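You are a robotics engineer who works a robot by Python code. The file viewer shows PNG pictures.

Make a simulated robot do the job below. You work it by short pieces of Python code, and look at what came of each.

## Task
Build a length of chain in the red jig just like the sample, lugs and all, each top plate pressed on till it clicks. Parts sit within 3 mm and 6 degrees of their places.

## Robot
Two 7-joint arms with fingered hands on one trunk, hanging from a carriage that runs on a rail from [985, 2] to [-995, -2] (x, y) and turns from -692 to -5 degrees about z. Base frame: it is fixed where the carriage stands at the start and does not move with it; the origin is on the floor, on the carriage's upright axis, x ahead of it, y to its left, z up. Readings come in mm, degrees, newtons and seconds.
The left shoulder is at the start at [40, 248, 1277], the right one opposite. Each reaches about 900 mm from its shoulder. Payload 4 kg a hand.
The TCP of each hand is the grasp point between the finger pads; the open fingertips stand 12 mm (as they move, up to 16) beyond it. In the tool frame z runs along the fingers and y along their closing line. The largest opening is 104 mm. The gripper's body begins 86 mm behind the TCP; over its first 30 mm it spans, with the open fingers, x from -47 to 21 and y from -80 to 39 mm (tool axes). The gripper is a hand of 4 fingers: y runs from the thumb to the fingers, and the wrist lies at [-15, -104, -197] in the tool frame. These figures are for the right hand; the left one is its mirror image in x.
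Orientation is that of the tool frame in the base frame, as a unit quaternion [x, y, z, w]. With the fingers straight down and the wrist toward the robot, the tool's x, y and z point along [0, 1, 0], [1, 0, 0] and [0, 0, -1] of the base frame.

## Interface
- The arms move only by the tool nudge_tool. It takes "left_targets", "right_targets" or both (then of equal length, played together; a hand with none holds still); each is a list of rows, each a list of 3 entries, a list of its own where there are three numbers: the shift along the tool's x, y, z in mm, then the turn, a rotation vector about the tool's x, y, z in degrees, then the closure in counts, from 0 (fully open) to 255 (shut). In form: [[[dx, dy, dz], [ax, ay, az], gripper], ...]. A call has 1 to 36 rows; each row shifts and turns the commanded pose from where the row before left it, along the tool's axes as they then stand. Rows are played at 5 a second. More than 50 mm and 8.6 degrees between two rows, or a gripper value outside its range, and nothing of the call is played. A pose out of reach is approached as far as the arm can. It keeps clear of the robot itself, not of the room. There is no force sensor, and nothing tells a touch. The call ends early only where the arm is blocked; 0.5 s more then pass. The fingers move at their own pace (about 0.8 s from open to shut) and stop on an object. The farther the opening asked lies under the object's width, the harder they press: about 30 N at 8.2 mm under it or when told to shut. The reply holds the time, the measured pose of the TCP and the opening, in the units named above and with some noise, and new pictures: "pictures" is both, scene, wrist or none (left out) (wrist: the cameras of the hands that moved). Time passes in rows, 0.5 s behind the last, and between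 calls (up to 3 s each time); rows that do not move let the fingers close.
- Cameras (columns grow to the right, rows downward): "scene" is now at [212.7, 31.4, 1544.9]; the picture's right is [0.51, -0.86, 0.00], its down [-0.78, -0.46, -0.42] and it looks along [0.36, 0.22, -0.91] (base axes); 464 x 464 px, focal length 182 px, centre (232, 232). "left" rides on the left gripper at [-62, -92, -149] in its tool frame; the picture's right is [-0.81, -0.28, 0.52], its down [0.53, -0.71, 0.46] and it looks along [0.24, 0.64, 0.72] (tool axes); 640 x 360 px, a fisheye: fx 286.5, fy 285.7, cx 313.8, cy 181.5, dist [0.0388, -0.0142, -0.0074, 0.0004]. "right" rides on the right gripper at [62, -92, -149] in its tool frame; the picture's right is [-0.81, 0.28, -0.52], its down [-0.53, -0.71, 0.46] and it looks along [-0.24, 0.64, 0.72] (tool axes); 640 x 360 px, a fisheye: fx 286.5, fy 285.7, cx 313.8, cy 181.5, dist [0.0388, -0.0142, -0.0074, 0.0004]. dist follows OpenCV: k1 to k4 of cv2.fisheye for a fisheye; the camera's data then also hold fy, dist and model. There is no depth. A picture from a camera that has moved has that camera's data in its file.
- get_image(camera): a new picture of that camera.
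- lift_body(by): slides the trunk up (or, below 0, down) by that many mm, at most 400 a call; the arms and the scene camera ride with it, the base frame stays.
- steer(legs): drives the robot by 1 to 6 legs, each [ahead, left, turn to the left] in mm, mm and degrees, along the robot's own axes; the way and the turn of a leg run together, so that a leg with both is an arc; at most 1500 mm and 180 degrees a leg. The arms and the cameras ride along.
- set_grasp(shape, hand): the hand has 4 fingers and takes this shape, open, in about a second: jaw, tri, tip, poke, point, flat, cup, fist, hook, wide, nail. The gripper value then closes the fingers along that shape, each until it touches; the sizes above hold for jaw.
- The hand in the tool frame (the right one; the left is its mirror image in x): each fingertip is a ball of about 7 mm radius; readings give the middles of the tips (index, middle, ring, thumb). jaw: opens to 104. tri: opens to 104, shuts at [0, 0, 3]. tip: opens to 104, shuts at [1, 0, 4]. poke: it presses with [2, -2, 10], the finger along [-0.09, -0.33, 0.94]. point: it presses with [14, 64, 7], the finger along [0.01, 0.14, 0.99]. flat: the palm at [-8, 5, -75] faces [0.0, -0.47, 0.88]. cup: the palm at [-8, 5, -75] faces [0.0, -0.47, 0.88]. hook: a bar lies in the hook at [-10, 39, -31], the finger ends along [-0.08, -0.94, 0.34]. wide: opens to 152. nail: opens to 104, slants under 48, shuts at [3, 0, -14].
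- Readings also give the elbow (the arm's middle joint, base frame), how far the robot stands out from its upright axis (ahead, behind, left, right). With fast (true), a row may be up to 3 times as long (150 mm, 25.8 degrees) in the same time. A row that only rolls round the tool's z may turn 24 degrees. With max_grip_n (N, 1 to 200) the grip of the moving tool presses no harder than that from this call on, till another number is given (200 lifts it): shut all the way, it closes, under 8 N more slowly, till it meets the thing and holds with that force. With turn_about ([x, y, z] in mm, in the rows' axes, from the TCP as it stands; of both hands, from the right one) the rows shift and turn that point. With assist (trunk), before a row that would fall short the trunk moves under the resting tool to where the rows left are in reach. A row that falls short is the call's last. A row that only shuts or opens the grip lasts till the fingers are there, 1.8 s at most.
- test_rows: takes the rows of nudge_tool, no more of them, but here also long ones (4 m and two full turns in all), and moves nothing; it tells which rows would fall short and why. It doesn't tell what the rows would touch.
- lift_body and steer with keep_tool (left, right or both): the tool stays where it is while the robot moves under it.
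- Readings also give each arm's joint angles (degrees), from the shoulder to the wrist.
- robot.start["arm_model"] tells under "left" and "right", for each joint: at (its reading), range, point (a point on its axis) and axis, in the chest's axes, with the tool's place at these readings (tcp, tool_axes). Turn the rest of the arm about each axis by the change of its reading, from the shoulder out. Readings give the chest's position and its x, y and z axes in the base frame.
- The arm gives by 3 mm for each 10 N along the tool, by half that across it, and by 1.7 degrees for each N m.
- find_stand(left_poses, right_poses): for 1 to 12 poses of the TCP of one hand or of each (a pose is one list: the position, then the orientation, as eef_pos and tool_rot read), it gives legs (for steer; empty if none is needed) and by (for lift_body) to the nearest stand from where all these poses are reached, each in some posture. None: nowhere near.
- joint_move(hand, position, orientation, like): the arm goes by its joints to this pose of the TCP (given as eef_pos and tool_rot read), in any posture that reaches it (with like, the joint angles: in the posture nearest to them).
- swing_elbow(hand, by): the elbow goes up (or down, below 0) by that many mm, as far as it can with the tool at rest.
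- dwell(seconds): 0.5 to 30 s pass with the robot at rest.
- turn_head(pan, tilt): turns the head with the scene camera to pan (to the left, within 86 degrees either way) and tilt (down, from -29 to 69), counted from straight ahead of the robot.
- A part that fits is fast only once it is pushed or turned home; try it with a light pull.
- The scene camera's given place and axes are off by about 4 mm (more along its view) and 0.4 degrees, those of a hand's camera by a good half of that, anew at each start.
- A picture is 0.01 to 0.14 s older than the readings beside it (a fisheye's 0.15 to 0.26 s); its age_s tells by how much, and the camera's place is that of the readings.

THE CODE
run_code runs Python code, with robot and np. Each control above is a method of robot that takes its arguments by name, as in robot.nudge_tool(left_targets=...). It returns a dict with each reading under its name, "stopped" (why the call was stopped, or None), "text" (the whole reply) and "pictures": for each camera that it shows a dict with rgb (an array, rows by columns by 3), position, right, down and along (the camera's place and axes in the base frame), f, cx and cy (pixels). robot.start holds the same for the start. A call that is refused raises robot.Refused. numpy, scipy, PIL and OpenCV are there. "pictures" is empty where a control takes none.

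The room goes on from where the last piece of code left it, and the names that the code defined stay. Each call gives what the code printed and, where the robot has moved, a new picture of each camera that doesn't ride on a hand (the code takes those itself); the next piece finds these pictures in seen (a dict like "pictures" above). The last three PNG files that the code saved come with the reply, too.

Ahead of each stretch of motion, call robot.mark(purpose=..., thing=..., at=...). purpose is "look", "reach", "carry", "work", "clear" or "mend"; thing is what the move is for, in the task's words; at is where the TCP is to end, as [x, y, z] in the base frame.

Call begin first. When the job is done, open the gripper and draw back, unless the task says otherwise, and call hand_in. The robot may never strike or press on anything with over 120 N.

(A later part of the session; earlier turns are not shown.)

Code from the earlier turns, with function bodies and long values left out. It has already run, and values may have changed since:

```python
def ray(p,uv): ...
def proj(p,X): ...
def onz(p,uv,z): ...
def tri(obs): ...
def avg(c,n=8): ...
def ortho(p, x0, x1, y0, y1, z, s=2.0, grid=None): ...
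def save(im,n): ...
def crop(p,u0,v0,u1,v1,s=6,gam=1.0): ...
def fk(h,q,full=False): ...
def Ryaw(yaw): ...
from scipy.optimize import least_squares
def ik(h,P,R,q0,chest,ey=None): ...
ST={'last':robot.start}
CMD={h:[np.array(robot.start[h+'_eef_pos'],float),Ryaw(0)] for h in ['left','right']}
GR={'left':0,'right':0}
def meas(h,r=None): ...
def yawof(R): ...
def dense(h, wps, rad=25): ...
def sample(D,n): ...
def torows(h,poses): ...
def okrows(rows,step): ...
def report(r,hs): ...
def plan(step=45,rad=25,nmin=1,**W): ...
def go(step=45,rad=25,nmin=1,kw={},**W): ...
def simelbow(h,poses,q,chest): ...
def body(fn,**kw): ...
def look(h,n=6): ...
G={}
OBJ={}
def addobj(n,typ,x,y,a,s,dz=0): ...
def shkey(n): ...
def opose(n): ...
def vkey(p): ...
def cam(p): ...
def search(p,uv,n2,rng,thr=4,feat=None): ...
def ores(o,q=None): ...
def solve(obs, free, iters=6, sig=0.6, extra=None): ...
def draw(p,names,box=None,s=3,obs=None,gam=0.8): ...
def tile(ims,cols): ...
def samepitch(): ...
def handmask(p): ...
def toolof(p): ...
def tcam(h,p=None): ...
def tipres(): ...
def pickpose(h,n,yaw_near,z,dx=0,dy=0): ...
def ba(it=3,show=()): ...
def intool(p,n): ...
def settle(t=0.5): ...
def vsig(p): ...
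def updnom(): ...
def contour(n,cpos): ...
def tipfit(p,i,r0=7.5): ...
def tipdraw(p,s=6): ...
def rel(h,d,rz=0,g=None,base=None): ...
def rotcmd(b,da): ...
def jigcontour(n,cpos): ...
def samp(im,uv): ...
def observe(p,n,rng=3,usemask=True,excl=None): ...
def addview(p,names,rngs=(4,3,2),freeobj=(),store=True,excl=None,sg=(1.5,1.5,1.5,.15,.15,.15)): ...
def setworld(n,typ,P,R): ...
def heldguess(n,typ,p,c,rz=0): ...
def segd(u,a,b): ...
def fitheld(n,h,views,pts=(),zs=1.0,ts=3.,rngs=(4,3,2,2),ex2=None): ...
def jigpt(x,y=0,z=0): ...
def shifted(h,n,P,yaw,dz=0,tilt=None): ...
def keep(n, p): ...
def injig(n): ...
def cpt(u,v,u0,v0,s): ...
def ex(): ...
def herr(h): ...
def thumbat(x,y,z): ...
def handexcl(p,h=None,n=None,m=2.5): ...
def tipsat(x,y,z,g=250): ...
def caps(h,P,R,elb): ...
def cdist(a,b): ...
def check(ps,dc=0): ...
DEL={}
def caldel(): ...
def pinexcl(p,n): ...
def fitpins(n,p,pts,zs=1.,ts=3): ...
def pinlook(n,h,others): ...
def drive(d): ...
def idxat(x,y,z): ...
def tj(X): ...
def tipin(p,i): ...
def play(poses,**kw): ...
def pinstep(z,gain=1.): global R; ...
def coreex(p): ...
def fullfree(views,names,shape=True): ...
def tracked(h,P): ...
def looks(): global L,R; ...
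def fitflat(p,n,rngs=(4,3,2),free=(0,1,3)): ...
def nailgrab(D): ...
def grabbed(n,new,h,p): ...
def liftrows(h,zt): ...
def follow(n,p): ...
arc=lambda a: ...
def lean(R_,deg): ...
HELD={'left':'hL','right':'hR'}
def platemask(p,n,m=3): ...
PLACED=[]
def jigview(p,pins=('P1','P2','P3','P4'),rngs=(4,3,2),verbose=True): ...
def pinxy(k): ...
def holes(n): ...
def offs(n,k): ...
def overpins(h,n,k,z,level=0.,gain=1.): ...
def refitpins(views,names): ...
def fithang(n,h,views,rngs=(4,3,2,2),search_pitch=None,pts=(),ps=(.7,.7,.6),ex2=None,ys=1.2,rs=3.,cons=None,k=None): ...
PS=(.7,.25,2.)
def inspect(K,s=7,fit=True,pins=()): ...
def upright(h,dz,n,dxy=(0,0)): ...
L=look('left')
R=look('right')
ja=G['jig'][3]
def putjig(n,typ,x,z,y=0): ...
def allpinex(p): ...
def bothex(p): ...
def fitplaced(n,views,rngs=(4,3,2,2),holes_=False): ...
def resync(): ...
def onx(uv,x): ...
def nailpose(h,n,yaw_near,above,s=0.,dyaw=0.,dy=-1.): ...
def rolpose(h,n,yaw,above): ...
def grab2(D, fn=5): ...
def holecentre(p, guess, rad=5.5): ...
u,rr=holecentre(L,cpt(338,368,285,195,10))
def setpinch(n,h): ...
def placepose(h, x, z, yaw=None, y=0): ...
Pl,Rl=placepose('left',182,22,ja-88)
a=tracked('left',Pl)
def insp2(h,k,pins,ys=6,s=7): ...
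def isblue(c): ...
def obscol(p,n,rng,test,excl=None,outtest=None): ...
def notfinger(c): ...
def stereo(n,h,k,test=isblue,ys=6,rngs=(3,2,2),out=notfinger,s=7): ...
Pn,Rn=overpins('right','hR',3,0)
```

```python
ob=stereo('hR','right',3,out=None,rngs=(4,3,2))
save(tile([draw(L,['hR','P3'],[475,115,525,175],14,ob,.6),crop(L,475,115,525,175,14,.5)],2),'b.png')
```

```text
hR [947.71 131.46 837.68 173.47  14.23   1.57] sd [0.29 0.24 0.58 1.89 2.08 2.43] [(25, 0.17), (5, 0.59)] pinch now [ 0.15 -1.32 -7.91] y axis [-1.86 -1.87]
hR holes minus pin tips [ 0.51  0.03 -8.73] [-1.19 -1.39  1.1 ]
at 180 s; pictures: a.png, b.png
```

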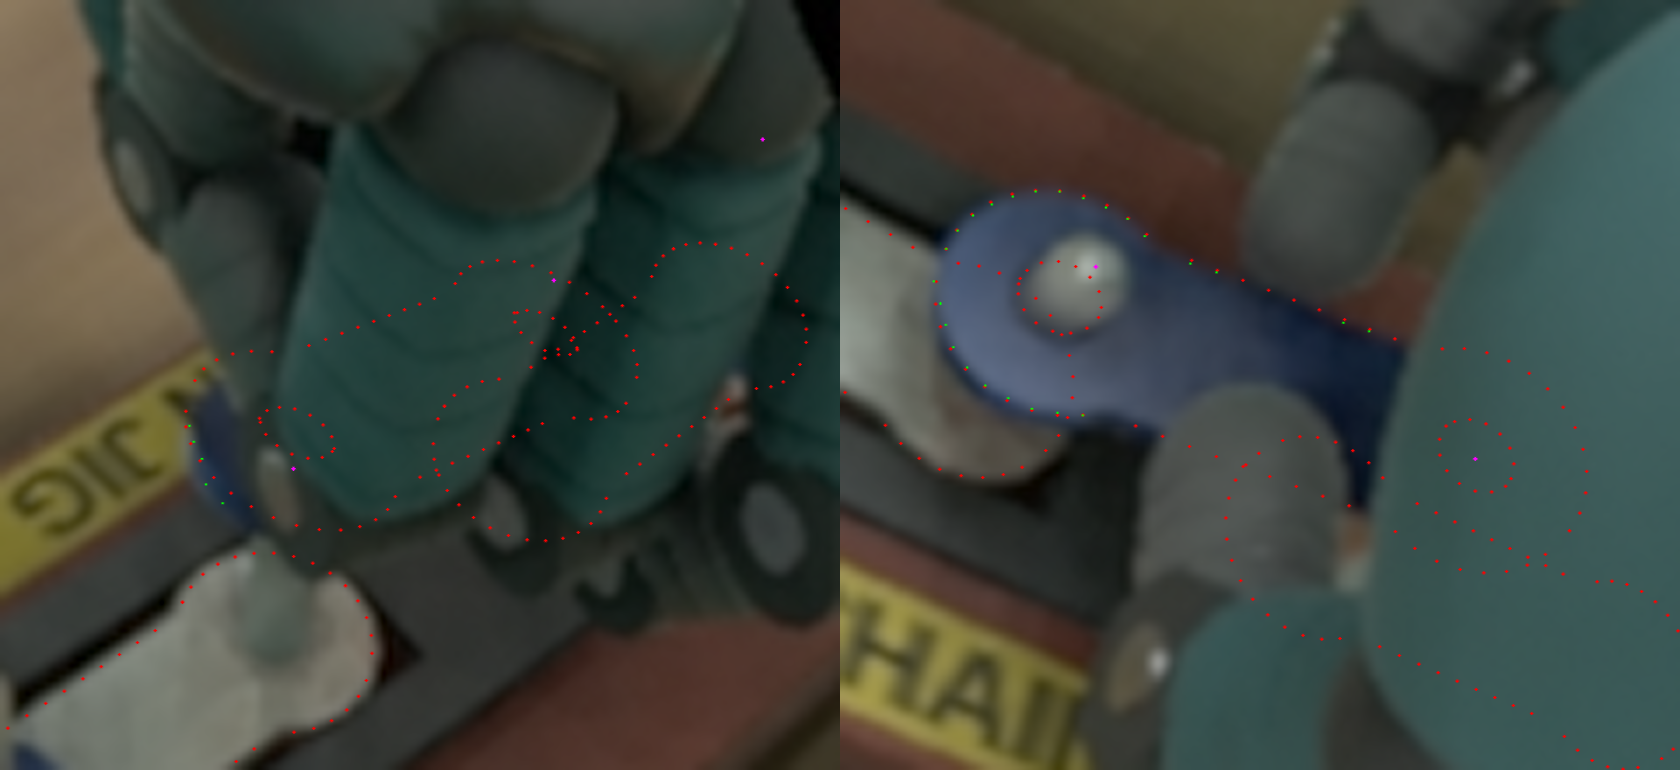

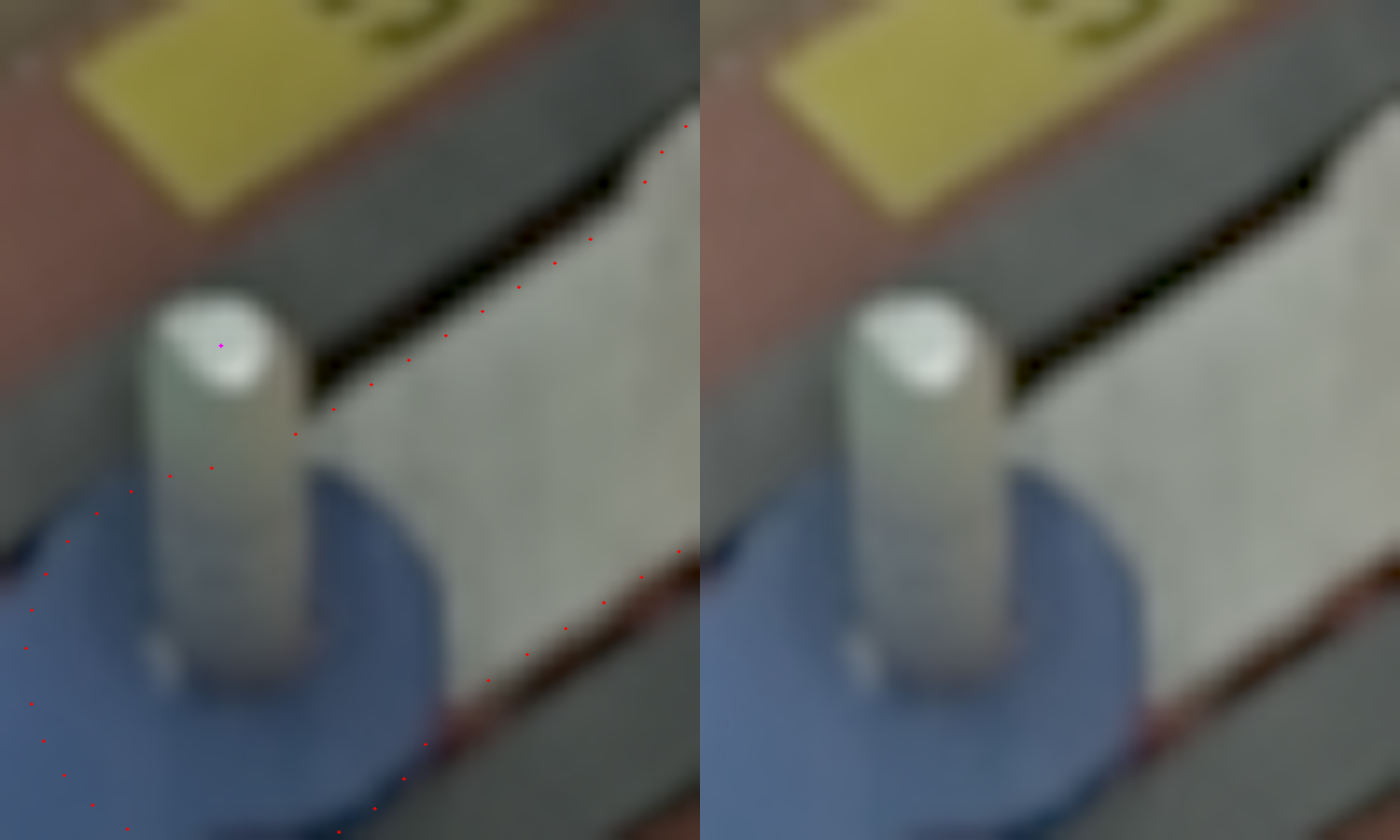

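```python
def lsq(n,h,ob,ys=6,sg=.4):
    p=[o['p'] for o in ob if o['p']['h']==h][0];P_,Rt=toolof(p);s_obj,s_tool=OBJ[n]['pinch'];Xp=P_+Rt@s_tool
    def f(x):
        G[n][:]=x;C_,Ro=opose(n);yv=np.degrees(Rt.T@Ro[:,1])
        return np.concatenate([ores(o)/sg for o in ob]+[Rt.T@(C_+Ro@s_obj-Xp)/np.array(PS),[yv[0]/ys,yv[2]/3.]])
    s=least_squares(f,G[n].copy(),loss='soft_l1',f_scale=2.,diff_step=1e-6);f(s.x);C_,Ro=opose(n)
    print(n,G[n],'sd',np.sqrt(np.diag(np.linalg.inv(s.jac.T@s.jac))),'pinch now',Rt.T@(C_+Ro@s_obj-P_),'y axis',np.degrees(Rt.T@Ro[:,1])[[0,2]],[np.round(ores(o),1) for o in ob if o['p'] is not p]);keep(n,p)
lsq('hR','right',ob);offs('hR',3)
ob[1]=obscol(L,'hR',3,isblue,lambda X,uv,T:T==1);lsq('hR','right',ob);offs('hR',3)
save(tile([draw(L,['hR','P3'],[505,110,555,170],14,ob,.6),draw(R,['hR'],[250,190,320,250],12,ob,.6)],2),'b.png')
```

```text
hR [947.62 131.49 837.8  175.59  11.49   4.34] sd [0.2  0.21 0.4  0.84 1.01 1.65] pinch now [ 0.18 -1.25 -8.05] y axis [-3.49 -4.6 ] [array([ 0.3,  0.3, -1.1, -0.7, -0.1])]
hR holes minus pin tips [ 0.21 -0.66 -7.68] [-1.06 -0.64  0.29]
hR [947.69 131.6  837.44 175.68  10.82   3.19] sd [0.2  0.21 0.4  0.72 0.95 1.63] pinch now [ 0.12 -1.16 -7.7 ] y axis [-3.85 -3.48] [array([-0.2, -0.4,  1.4, -0. , -0.7,  0. , -0.3])]
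hR holes minus pin tips [ 0.22 -0.58 -7.81] [-0.96 -0.5  -0.3 ]
at 180 s; pictures: b.png
```

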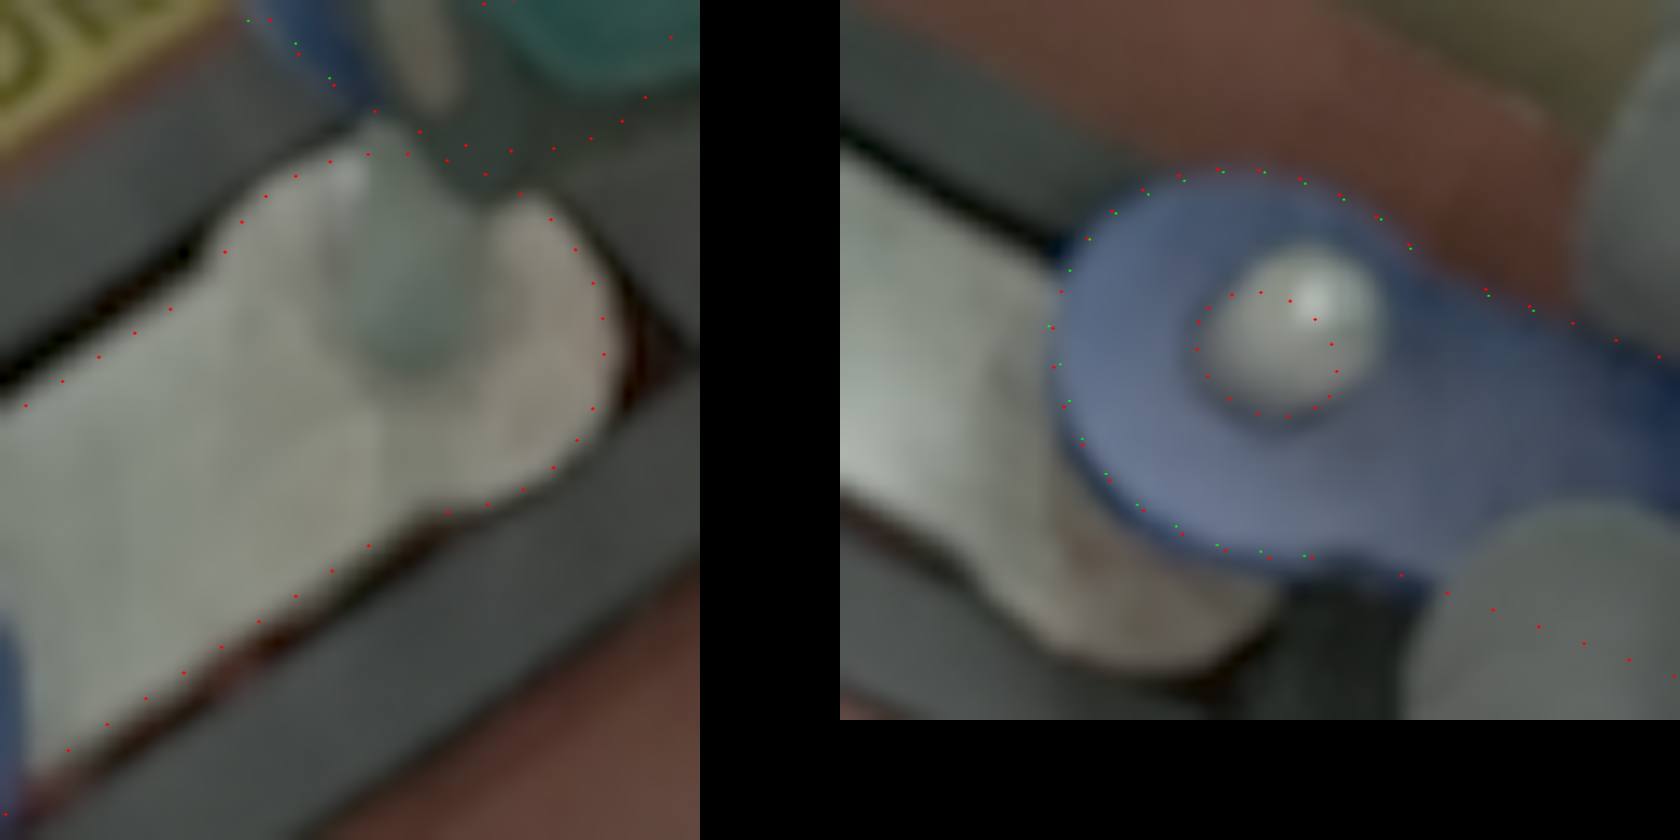

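```python
Rj=opose('jig')[1]
def jmove(h,steps,g=None):
    P0,R0=CMD[h];return [(P0+Rj@np.array(d,float),R0,GR[h] if g is None else g) for d in steps]
play({'right':jmove('right',[(1.,.5,0),(1.,.5,-1.5),(1.,.5,-3.5)])})
def insp3(h,k,pins=('P1','P2','P3','P4'),ys=6,test=isblue,pitch=None):
    looks();n=HELD[h];oh='left' if h=='right' else 'right';V={'left':L,'right':R}
    for p in(L,R): jigview(p,pins,verbose=False)
    if HELD[oh]: follow(HELD[oh],V[oh])
    follow(n,V[h]);o=fithang(n,h,[V[h]],k=k,ps=PS,ys=ys,search_pitch=pitch)
    for rng in(4,3):
        o2=obscol(V[oh],n,rng,test,lambda X,uv,T:T==1);ob=o+([o2] if o2 else []);lsq(n,h,ob,ys)
    offs(n,k);print('tcp',tj(toolof(V[h])[0]),'gap',ST['last'][h+'_finger_gap']);ims=[]
    for p in(L,R):
        c=proj(cam(p),opose(n)[0]).round().astype(int);c=np.clip(c,[60,55],[580,305]);ims.append(draw(p,[n]+['P%d'%(j//2+1) for j in(k,k+1)],[c[0]-60,c[1]-55,c[0]+60,c[1]+55],7,ob,.7))
    save(tile(ims,2),'a.png');return ob
ob=insp3('right',3)
```

```text
right t 180.7 pos [949.4 133.4 827.1] err [-0.61 -4.56 -0.62] yaw 81.3 rerr [0.25 0.21 0.24] gap 12.3 elb [828.9, -276.2, 1164.8] q [56.2, 10.8, -98.4, 75.3, 69.0, -32.5, -14.2]
hR [948.81 131.13 833.35 171.8   11.93   1.01] sd [0.37 0.25 0.63 2.91 3.75 2.56] [(21, 0.16)] pinch now [-0.09 -1.34 -7.65] y axis [-0.37 -1.26]
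hR [948.43 131.27 833.39 175.21   8.12   4.15] sd [0.25 0.21 0.4  1.06 1.13 1.67] pinch now [ 0.24 -1.23 -7.71] y axis [-3.39 -4.38] [array([ 0.1, -0. , -0.2,  0.7, -0.8])]
hR [948.52 131.3  833.19 174.87   8.15   3.52] sd [0.21 0.2  0.38 0.74 0.93 1.66] pinch now [ 0.14 -1.19 -7.51] y axis [-3.14 -3.76] [array([-0. , -0. , -0. ,  1. , -0.7, -0.1,  0.1, -0. ])]
hR holes minus pin tips [  0.92  -0.52 -11.15] [ 0.05 -0.99 -5.48]
tcp [ 0.22  0.22 13.14] gap 12.3
at 181 s; pictures: scene, a.png
```

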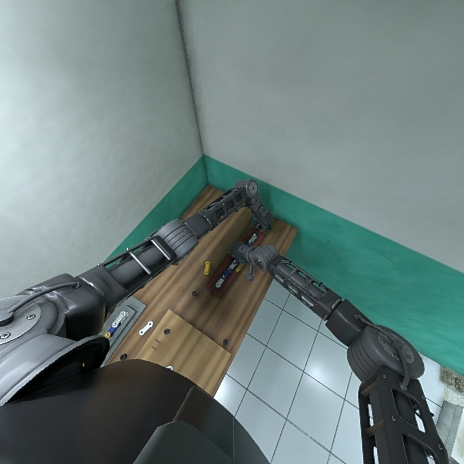

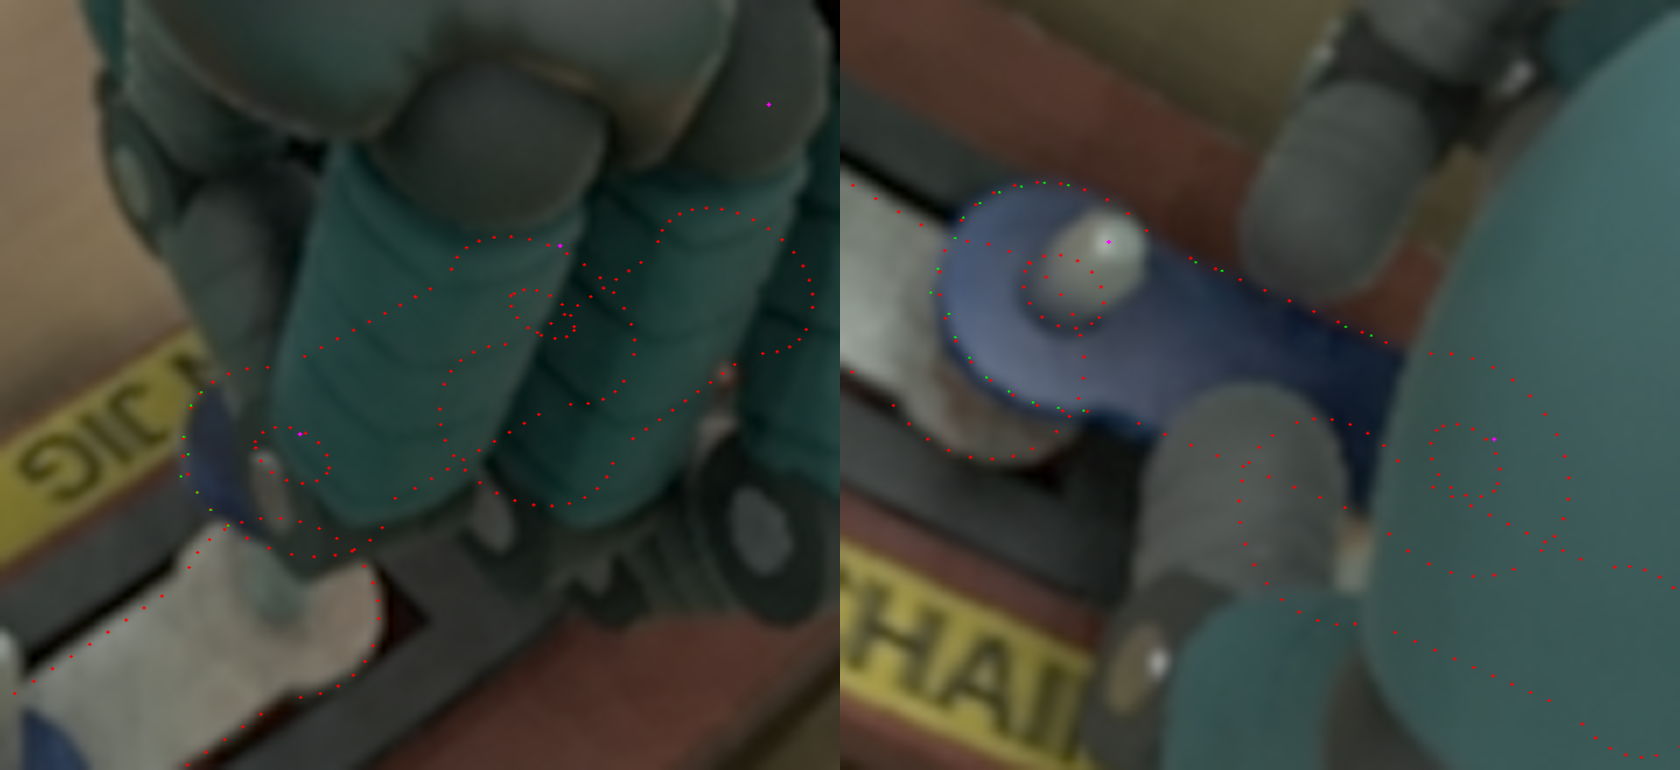

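```python
robot.mark(purpose='carry',thing='middle lower blue plate',at=(CMD['right'][0]-[0,0,12]).tolist())
rows=jmove('right',[(-.3,.6,-3),(-.3,.6,-7),(-.3,.6,-10.5),(-.3,.6,-12)])
Pe=rows[-1][0];Re=rows[-1][1]
rows+=[(Pe,Re,205),(Pe+[0,0,1],Re,200),(Pe+[0,0,9],Re,200),(Pe+[0,0,24],Re,200),(Pe+[0,0,38],Re,200)]
Pl0=CMD['left'][0];lrows=[(Pl0+[0,0,z],CMD['left'][1],255) for z in(0,0,0,0,0,2,8,16,24)]
play({'right':rows,'left':lrows});HELD['right']=None
putjig('L2','blue',0,3.2);PLACED[:]=['L1','L2','L3']
# the roller in the left hand: bore centre on the top face
def rolintool(h,p,u0,ztop):
    u,rr=holecentre(p,u0);P_,Rt=toolof(p);o,d=ray(cam(p),u);o=Rt.T@(o-P_);d=Rt.T@d;t=o+d*(ztop-o[2])/d[2]
    OBJ[HELD[h]]['tool']=(t+[0,0,12.6],np.diag([1.,-1,-1]));OBJ[HELD[h]]['u']=u;follow(HELD[h],p);return u,rr,t
print(rolintool('left',L,u,0.0))
t4=tj(pinxy(4));Pl,Rl=placepose('left',t4[0],37,ja-85,t4[1]);a=tracked('left',Pl)
b=tracked('right',jigpt(-150,0,45))
robot.mark(purpose='carry',thing='roller for pin 4',at=Pl.tolist())
ps=plan(36,20,left=[(a+Rj@[25,0,10],Rl,255),(a,Rl,255)],right=[(CMD['right'][0]+Rj@[-25,0,8],CMD['right'][1],200),(b,CMD['right'][1],200)]);check(ps)
play(ps);looks()
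for p in(L,R): jigview(p,('P1','P2','P3','P4'))
print(rolintool('left',L,u,0.0));print('roller bottom minus tip',Rj.T@(opose('hL')[0]-pinxy(4)))
save(np.vstack([L['rgb'],R['rgb']]),'a.png')
save(tile([draw(L,['hL','P3'],[280,160,420,300],6,None,.6),draw(R,['hL','L2'],[360,220,500,360],6,None,.6)],2),'b.png')
```

```text
right t 184.1 pos [949.5 134.6 854.8] err [-0.26 -3.98  1.08] yaw 81.3 rerr [0.24 0.1  0.24] gap 22.3 elb [836.4, -280.9, 1175.4] q [58.7, 12.0, -97.9, 79.5, 68.1, -34.8, -10.7]
left t 184.1 pos [1128.5  115.4  872. ] err [-0.4   0.53 -0.8 ] yaw -93.2 rerr [ 0.    0.11 -0.04] gap 11.6 elb [810.4, 272.5, 1141.5] q [45.2, 5.4, -22.8, 41.1, 57.1, -80.6, -88.4]
(array([318.06, 231.87]), np.float32(5.425634), array([0.45, 0.26, 0.  ]))
left q [ 11.  18. -20.  93.  56. -84. -70.] elb [647.0, 342.0, 1047.0] max elbow y 342.0 ikerr 0.0
right q [ 48.  15. -99. 101.  36. -46.  17.] elb [798.0, -299.0, 1130.0] max elbow y -283.0 ikerr 0.0
rows 6 clear [78. 74. 71. 69. 65. 63.]
every row is in reach
left t 185.7 pos [966.3 132.6 860.6] err [-1.29  2.9  -2.44] yaw -90.0 rerr [0.   0.11 0.17] gap 11.6 elb [647.7, 355.2, 1052.9] q [11.8, 20.5, -22.0, 92.6, 57.9, -82.4, -69.3]
right t 185.7 pos [801.2 147.1 860.5] err [ 0.82 -4.17  0.92] yaw 81.3 rerr [0.24 0.1  0.24] gap 22.3 elb [801.7, -301.4, 1134.5] q [49.6, 15.9, -99.7, 102.3, 35.9, -44.5, 18.2]
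v_left54 [-0.47 -0.75 -0.25 -0.01  0.02  0.04] sd [0.4  0.35 0.3 ] {'jig': (85, 0.08), 'P1': (33, 0.45), 'P2': (17, 0.15), 'P4': (22, 0.13)}
v_right61 [-0.15 -0.52 -0.92 -0.03  0.    0.03] sd [0.37 0.43 0.58] {'jig': (48, 0.08), 'P1': (16, 0.17), 'P2': (8, 0.33)}
(array([317.8 , 232.06]), np.float32(5.4568167), array([0.66, 0.24, 0.  ]))
roller bottom minus tip [-1.15  1.95  7.54]
at 186 s; pictures: scene, a.png, b.png
```

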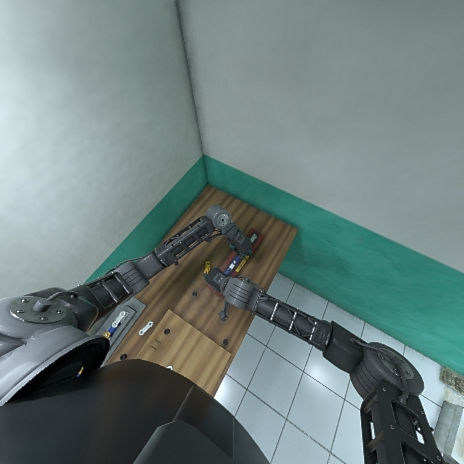

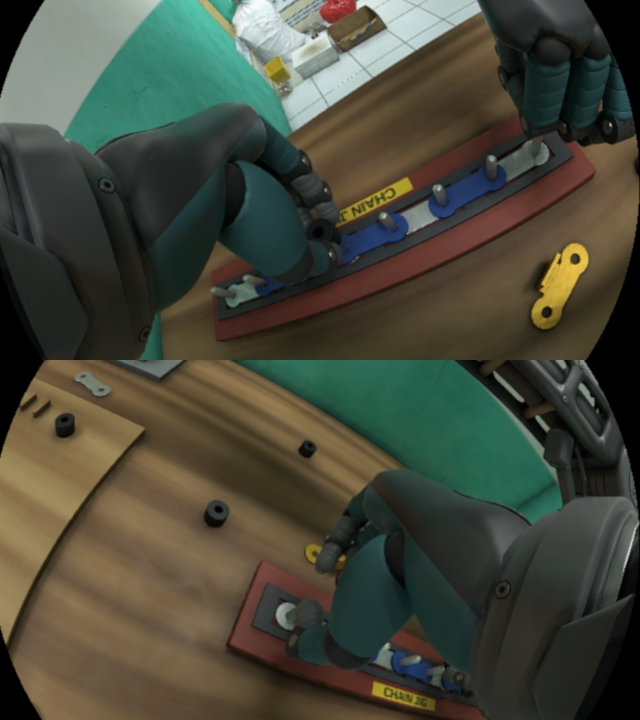

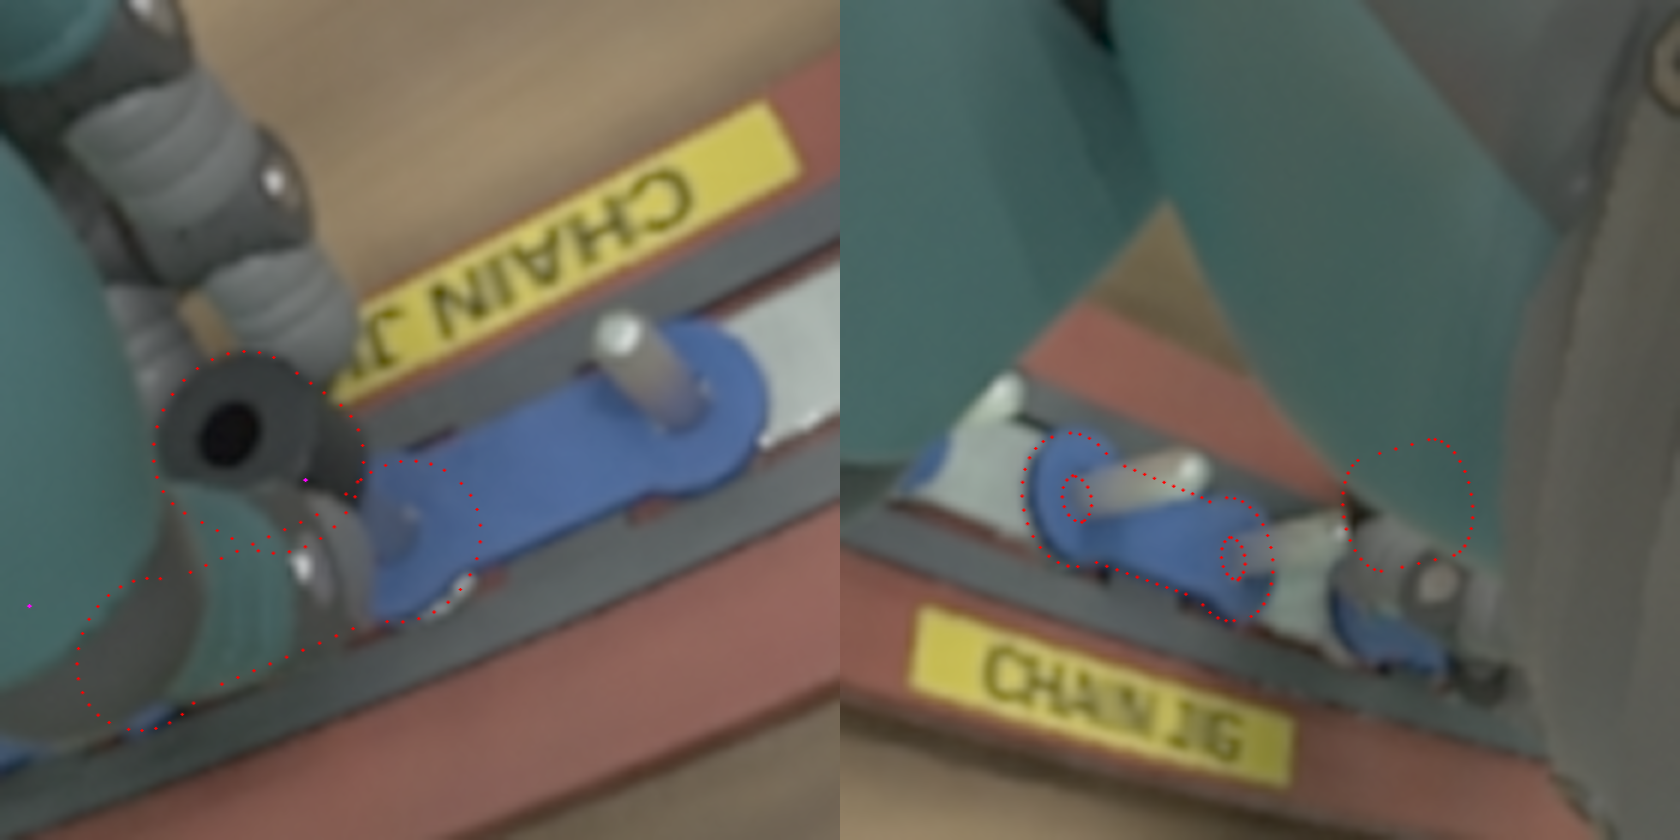

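```python
ob=fitplaced('L2',[L,R]);print([tj(a).round(1) for a in holes('L2')])
X,e=tri([(cam(L),cpt(622,333,280,160,6)),(cam(R),cpt(1193-840,467,360,220,6))]);print('pin3 tip',tj(X),e,tj(pinxy(3)))
print('pin4 tip',tj(onz(cam(R),cpt(1337-840,531,360,220,6),pinxy(4)[2])),tj(pinxy(4)))
print('pin3 R only',tj(onz(cam(R),cpt(1193-840,467,360,220,6),pinxy(4)[2])),'L only',tj(onz(cam(L),cpt(622,333,280,160,6),pinxy(4)[2])))
save(tile([draw(L,['L2','P2'],[330,190,420,270],9,ob,.6),draw(R,['L2','P3'],[380,270,470,350],9,ob,.6)],2),'b.png')
```

```text
L2 jig (array([-0.27,  0.53,  4.3 ]), np.float64(-0.4266627916645973), array([-1.02, -0.95])) sd [0.24 0.13 0.23 0.43 0.65 2.42] [(42, 0.26), (47, 0.25)]
[array([-20.3,   0.7,   3.9]), array([19.7,  0.4,  4.7])]
pin3 tip [-20.27   0.75  28.76] [0.2, 0.2] [-20.32  -0.55  27.8 ]
pin4 tip [18.59  0.36 27.8 ] [20.15 -0.05 27.8 ]
pin3 R only [-18.91   1.18  27.8 ] L only [-20.27   0.43  27.8 ]
at 186 s; pictures: b.png
```

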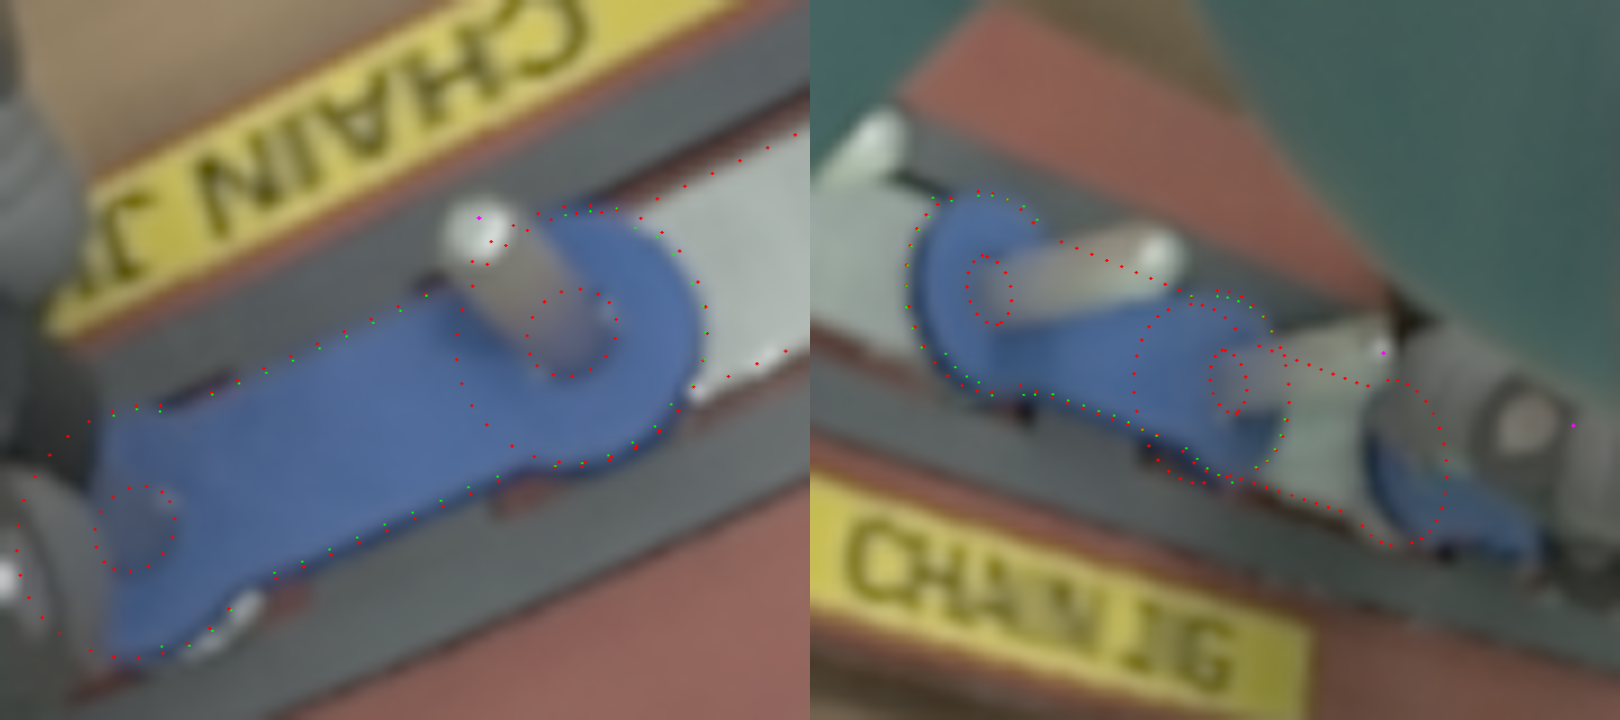

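```python
def setpins(n,a,b):
    A,B=jigpt(*a),jigpt(*b);G[n][:2]=(A+B)[:2]/2;G[n][3]=np.degrees(np.arctan2(*(B-A)[1::-1]))
setpins('P2',(-60.3,.94),(-20.3,.7));setpins('P3',(20.05,.35),(60.1,.2))
d=Rj.T@(pinxy(4)-opose('hL')[0]);print(d)
play({'left':jmove('left',[(d[0],d[1],d[2]+z) for z in(4,2,-1,-4)])})
def rolcheck(K):
    looks();V={'left':L,'right':R};ims=[]
    for p in(L,R): jigview(p,('P1','P2','P3','P4'),verbose=False)
    for h,k in K.items():
        n=HELD[h];print(h,rolintool(h,V[h],OBJ[n]['u'],OBJ[n]['tool'][0][2]-12.6),'bottom minus tip',Rj.T@(opose(n)[0]-pinxy(k)),'gap',ST['last'][h+'_finger_gap'],ST['last'][h+'_fingertips'])
    for h,p in V.items():
        ims.append(draw(p,[n for n in HELD.values() if n],[280,170,420,290] if h=='left' else [205,170,345,290],6,None,.6))
    save(tile(ims,2),'a.png')
rolcheck({'left':4});save(crop(R,380,260,500,360,8,.6),'b.png')
```

```text
[ 1.08 -1.54 -7.54]
left t 187.4 pos [968.5 129.3 850.1] err [-0.02  1.23 -1.41] yaw -90.1 rerr [0.   0.11 0.05] gap 11.6 elb [651.9, 349.1, 1050.7] q [12.1, 19.8, -22.6, 90.5, 57.6, -81.2, -70.5]
Traceback (most recent call last):
  File "code115", line 14, in <module>
    rolcheck({'left':4});save(crop(R,380,260,500,360,8,.6),'b.png')
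    ~~~~~~~~^^^^^^^^^^^^
  File "code115", line 10, in rolcheck
    n=HELD[h];print(h,rolintool(h,V[h],OBJ[n]['u'],OBJ[n]['tool'][0][2]-12.6),'bottom minus tip',Rj.T@(opose(n)[0]-pinxy(k)),'gap',ST['last'][h+'_finger_gap'],ST['last'][h+'_fingertips'])
                                       ~~~~~~^^^^^
KeyError: 'u'
at 188 s; pictures: scene
```

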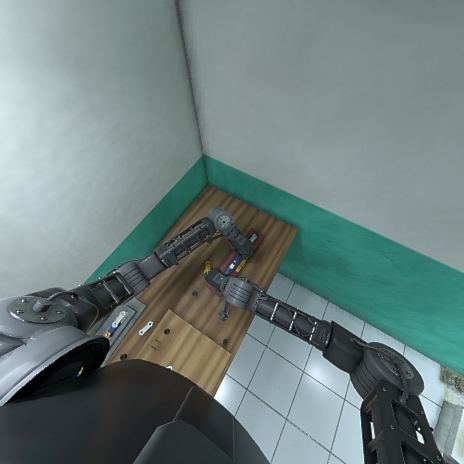

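```python
UH={'left':np.array([318.,232.]),'right':np.array([309.5,232.])};ZT={'left':0.,'right':0.}
def rolcheck(K,new=True):
    if new: looks()
    V={'left':L,'right':R};ims=[]
    for p in(L,R): jigview(p,('P1','P2','P3','P4'),verbose=False)
    for h,k in K.items():
        n=HELD[h];u_,rr,t=rolintool(h,V[h],UH[h],ZT[h]);UH[h]=u_;print(h,u_,round(float(rr),1),t,'bottom minus tip',Rj.T@(opose(n)[0]-pinxy(k)),'gap',ST['last'][h+'_finger_gap'])
    for h,p in V.items():
        ims.append(draw(p,[n for n in HELD.values() if n],[280,170,420,290] if h=='left' else [205,170,345,290],6,None,.6))
    save(tile(ims,2),'a.png')
rolcheck({'left':4},False);save(crop(R,380,260,500,360,8,.6),'b.png')
```

```text
left [317.8  232.07] 5.4 [0.66 0.23 0.  ] bottom minus tip [ 0.64 -1.3  -3.83] gap 11.6
at 188 s; pictures: a.png, b.png
```

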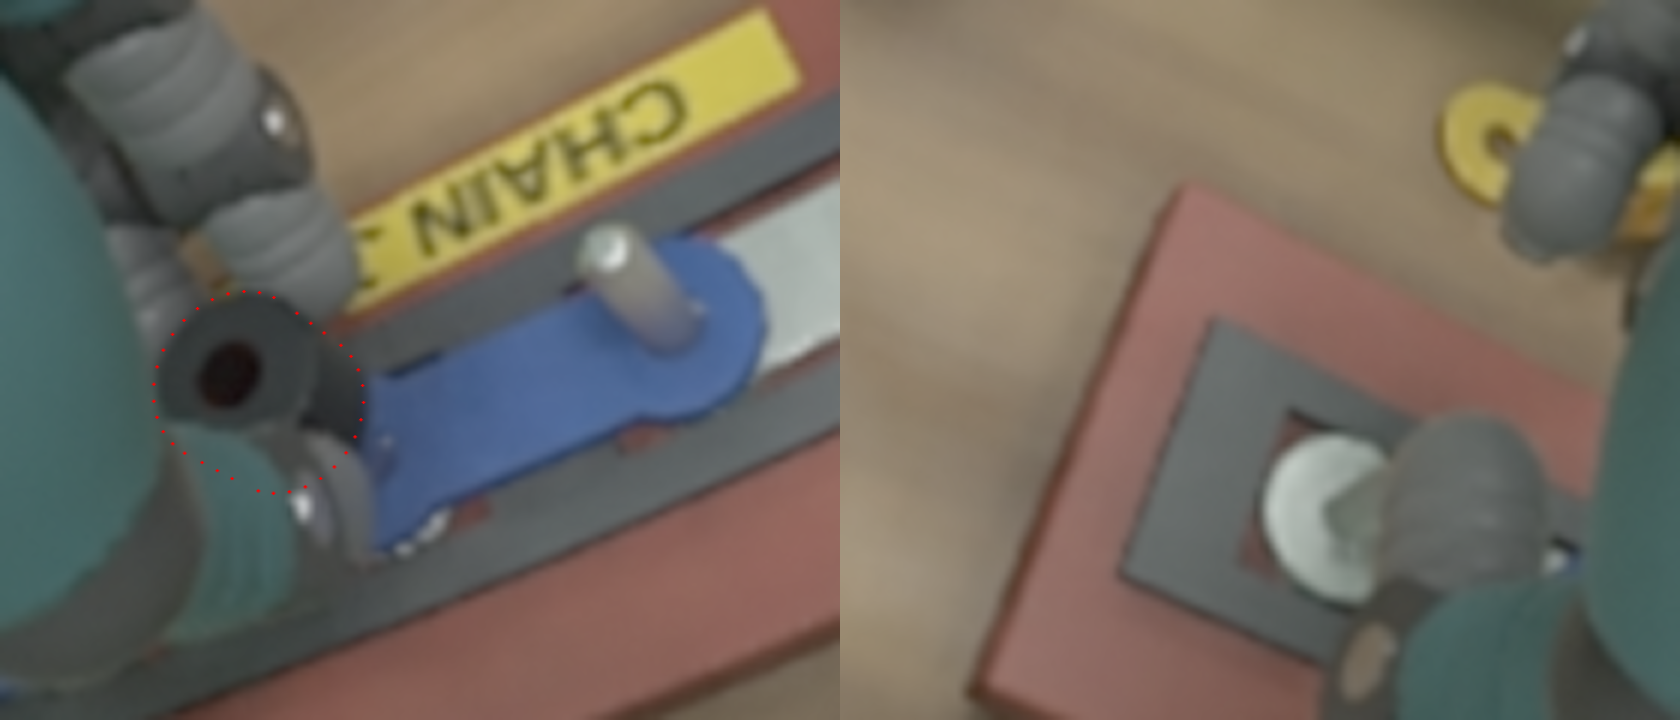

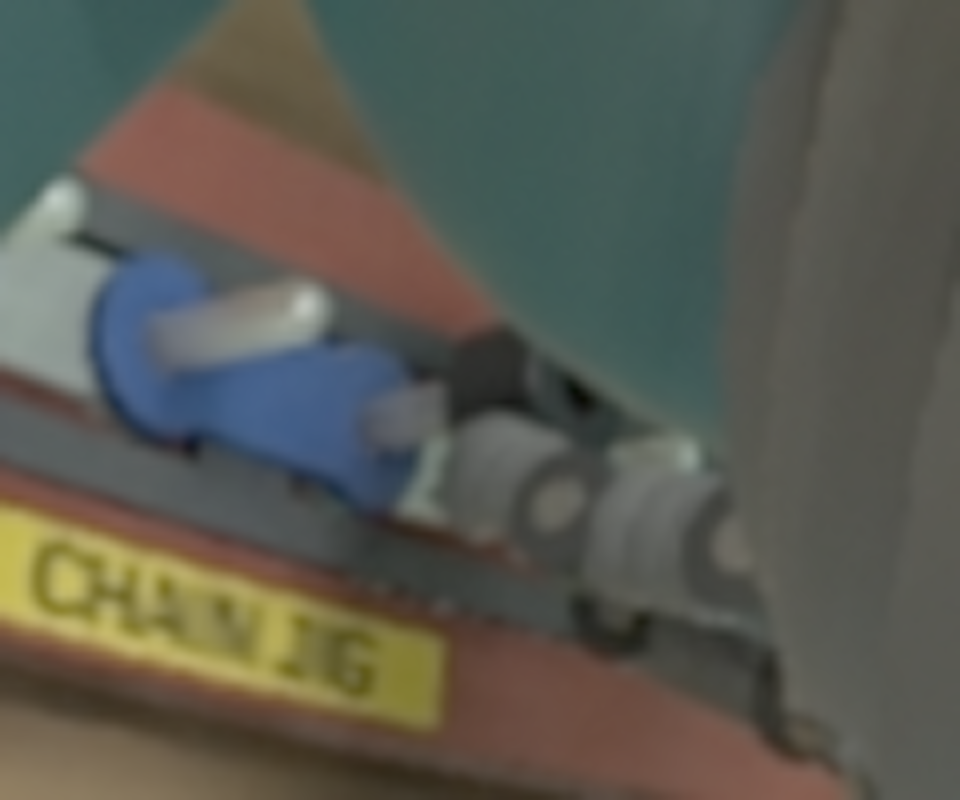

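```python
rows=jmove('left',[(-.4,1.,-2),(-.4,1.,-7),(-.4,1.,-13),(-.4,1.,-16.5)]);Pe,Re=rows[-1][:2]
rows+=[(Pe,Re,185),(Pe+[0,0,1],Re,180),(Pe+[0,0,10],Re,180),(Pe+[0,0,26],Re,180),(Pe+[0,0,38],Re,175)]
play({'left':rows});HELD['left']=None
putjig('R4','rol',20.05,6.2,.35);PLACED.append('R4')
looks();jigview(L,('P1','P2','P4'));save(draw(L,['R4'],[280,170,420,290],6,None,.6),'a.png')
Pl,Rl=rolpose('left','r3',-15,40);Pr,Rr=rolpose('right','r6',70,40)
a=tracked('left',Pl);b=tracked('right',Pr)
ps=plan(42,25,left=[(a+[30,-40,25],Ryaw(-25),175),(a,Rl,170)],right=[(b+[20,20,20],Rr,200),(b,Rr,200)]);check(ps)
```

```text
left t 191.0 pos [967.1 131.3 874.2] err [-1.11  2.2   1.19] yaw -90.1 rerr [-0.11  0.11  0.05] gap 31.2 elb [651.4, 354.3, 1051.0] q [12.5, 20.8, -22.2, 93.8, 58.4, -83.3, -67.9]
v_left56 [-1.51 -1.25  0.01 -0.03  0.05 -0.02] sd [0.42 0.38 0.39] {'jig': (79, 0.12), 'P1': (32, 0.32), 'P2': (16, 0.27), 'P4': (17, 0.13)}
left q [-45.  10.  24. 126.  43. -54. -35.] elb [356.0, 315.0, 1102.0] max elbow y 388.0 ikerr 0.0
right q [  29.   40. -106.  130.   -5.  -54.   39.] elb [681.0, -435.0, 1109.0] max elbow y -307.0 ikerr 0.0
rows 11 clear [ 71.  80.  90. 107. 127. 150. 170. 191. 214. 235. 246.]
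every row is in reach
at 191 s; pictures: scene, a.png
```

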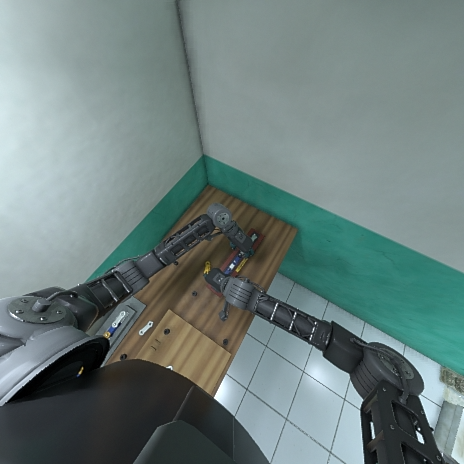

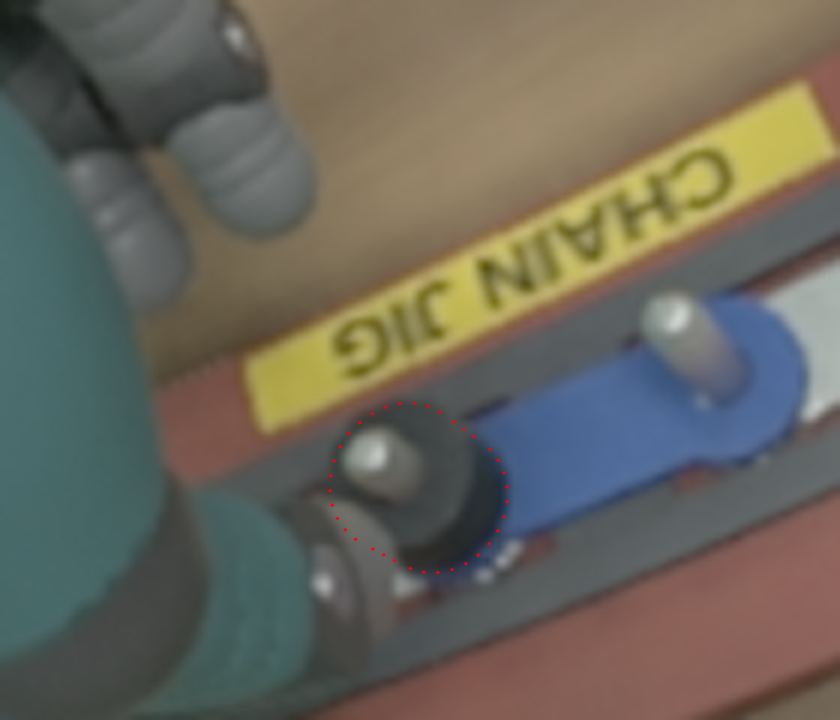

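```python
r=ST['last'];ch=np.array(r['chest position']);q0=np.array(r['left_joint angles'])
for yaw in(-30,-15,0,15):
  Pl,Rl=rolpose('left','r3',yaw,40);a=tracked('left',Pl)
  for nm,w in(('direct',[(a+[30,-40,25],Ryaw(yaw-10),175),(a,Rl,170)]),('turnfirst',[(np.array([860,220,880.]),Ryaw(yaw-15),175),(a,Rl,170)])):
    p_=plan(42,25,left=w);E,qf=simelbow('left',p_['left'],q0,ch);print(yaw,nm,len(p_['left']),qf.round(0),E[-1],max(x[0][1] for x in E))
```

```text
-30 direct 9 [-44.  16.  24. 123.  55. -58. -49.] ([368.0, 351.0, 1105.0], np.float64(0.0)) 398.0
-30 turnfirst 11 [-45.  19.  23. 123.  56. -56. -47.] ([366.0, 367.0, 1113.0], np.float64(0.0)) 378.0
-15 direct 11 [-45.  10.  24. 126.  43. -54. -35.] ([356.0, 315.0, 1102.0], np.float64(0.0)) 388.0
-15 turnfirst 13 [-47.  14.  22. 126.  43. -51. -31.] ([353.0, 337.0, 1112.0], np.float64(0.0)) 370.0
0 direct 12 [-45.   1.  23. 129.  29. -52. -21.] ([353.0, 269.0, 1096.0], np.float64(0.0)) 380.0
0 turnfirst 15 [-47.   7.  21. 129.  28. -50. -15.] ([347.0, 297.0, 1105.0], np.float64(0.0)) 366.0
15 direct 14 [-43.  -8.  22. 131.  14. -51.  -8.] ([361.0, 218.0, 1091.0], np.float64(0.0)) 374.0
15 turnfirst 17 [-45.  -2.  19. 131.  13. -50.  -1.] ([351.0, 249.0, 1098.0], np.float64(0.0)) 363.0
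at 191 s; pictures: none, as the robot has not moved
```

```python
Pl,Rl=rolpose('left','r3',-15,38);a=tracked('left',Pl);Pr,Rr=rolpose('right','r6',70,38);b=tracked('right',Pr)
robot.mark(purpose='reach',thing='two rollers',at=Pl.tolist())
ps=plan(42,25,left=[(np.array([860,220,880.]),Ryaw(-30),170),(a,Rl,165)],right=[(b+[50,50,22],Rr,200),(b,Rr,200)])
play(ps)
r=robot.set_grasp(shape='tri',hand='right');ST['last']=r;GR['right']=0
looks();print(ST['last']['right_fingertips'])
save(np.vstack([L['rgb'],R['rgb']]),'a.png')
for h,p,n in(('left',L,'r3'),('right',R,'r6')):
    g0=G[n].copy();cam(p);G[vkey(p)][:]=0;o=fitflat(p,n,(5,3,2),(0,1));print(n,g0[:2],'in tool',intool(p,n)[0]-DEL[h],herr(h))
```

```text
left t 194.6 pos [791.  365.3 848.3] err [ 0.26  3.69 -1.91] yaw -15.0 rerr [-0.25 -0.05  0.05] gap 35.2 elb [354.0, 349.8, 1114.9] q [-46.9, 16.5, 20.8, 125.4, 43.9, -49.5, -29.4]
right t 194.6 pos [644.8   4.3 845.7] err [-0.09 -6.76 -2.07] yaw 70.3 rerr [0.02 0.11 0.3 ] gap 22.3 elb [674.8, -439.3, 1110.7] q [27.6, 42.0, -105.7, 129.8, -5.8, -52.5, 39.2]
[[8.4, 54.0, 3.7], [-9.1, 58.2, 4.3], [-25.5, -7.4, -56.6], [0.4, -60.2, 1.8]]
r3 [789.21 363.6    0.     0.     0.     0.  ] 28 0.14
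r3 [790.72 363.61] in tool [ 0.36 -0.09 47.8 ] [-0.79  2.31 -2.4 ]
r6 [646.12   6.18   0.     0.     0.     0.  ] 36 0.09
r6 [646.88   5.5 ] in tool [-2.39  3.51 46.15] [-2.73 -6.28 -1.56]
at 198 s; pictures: scene, a.png
```

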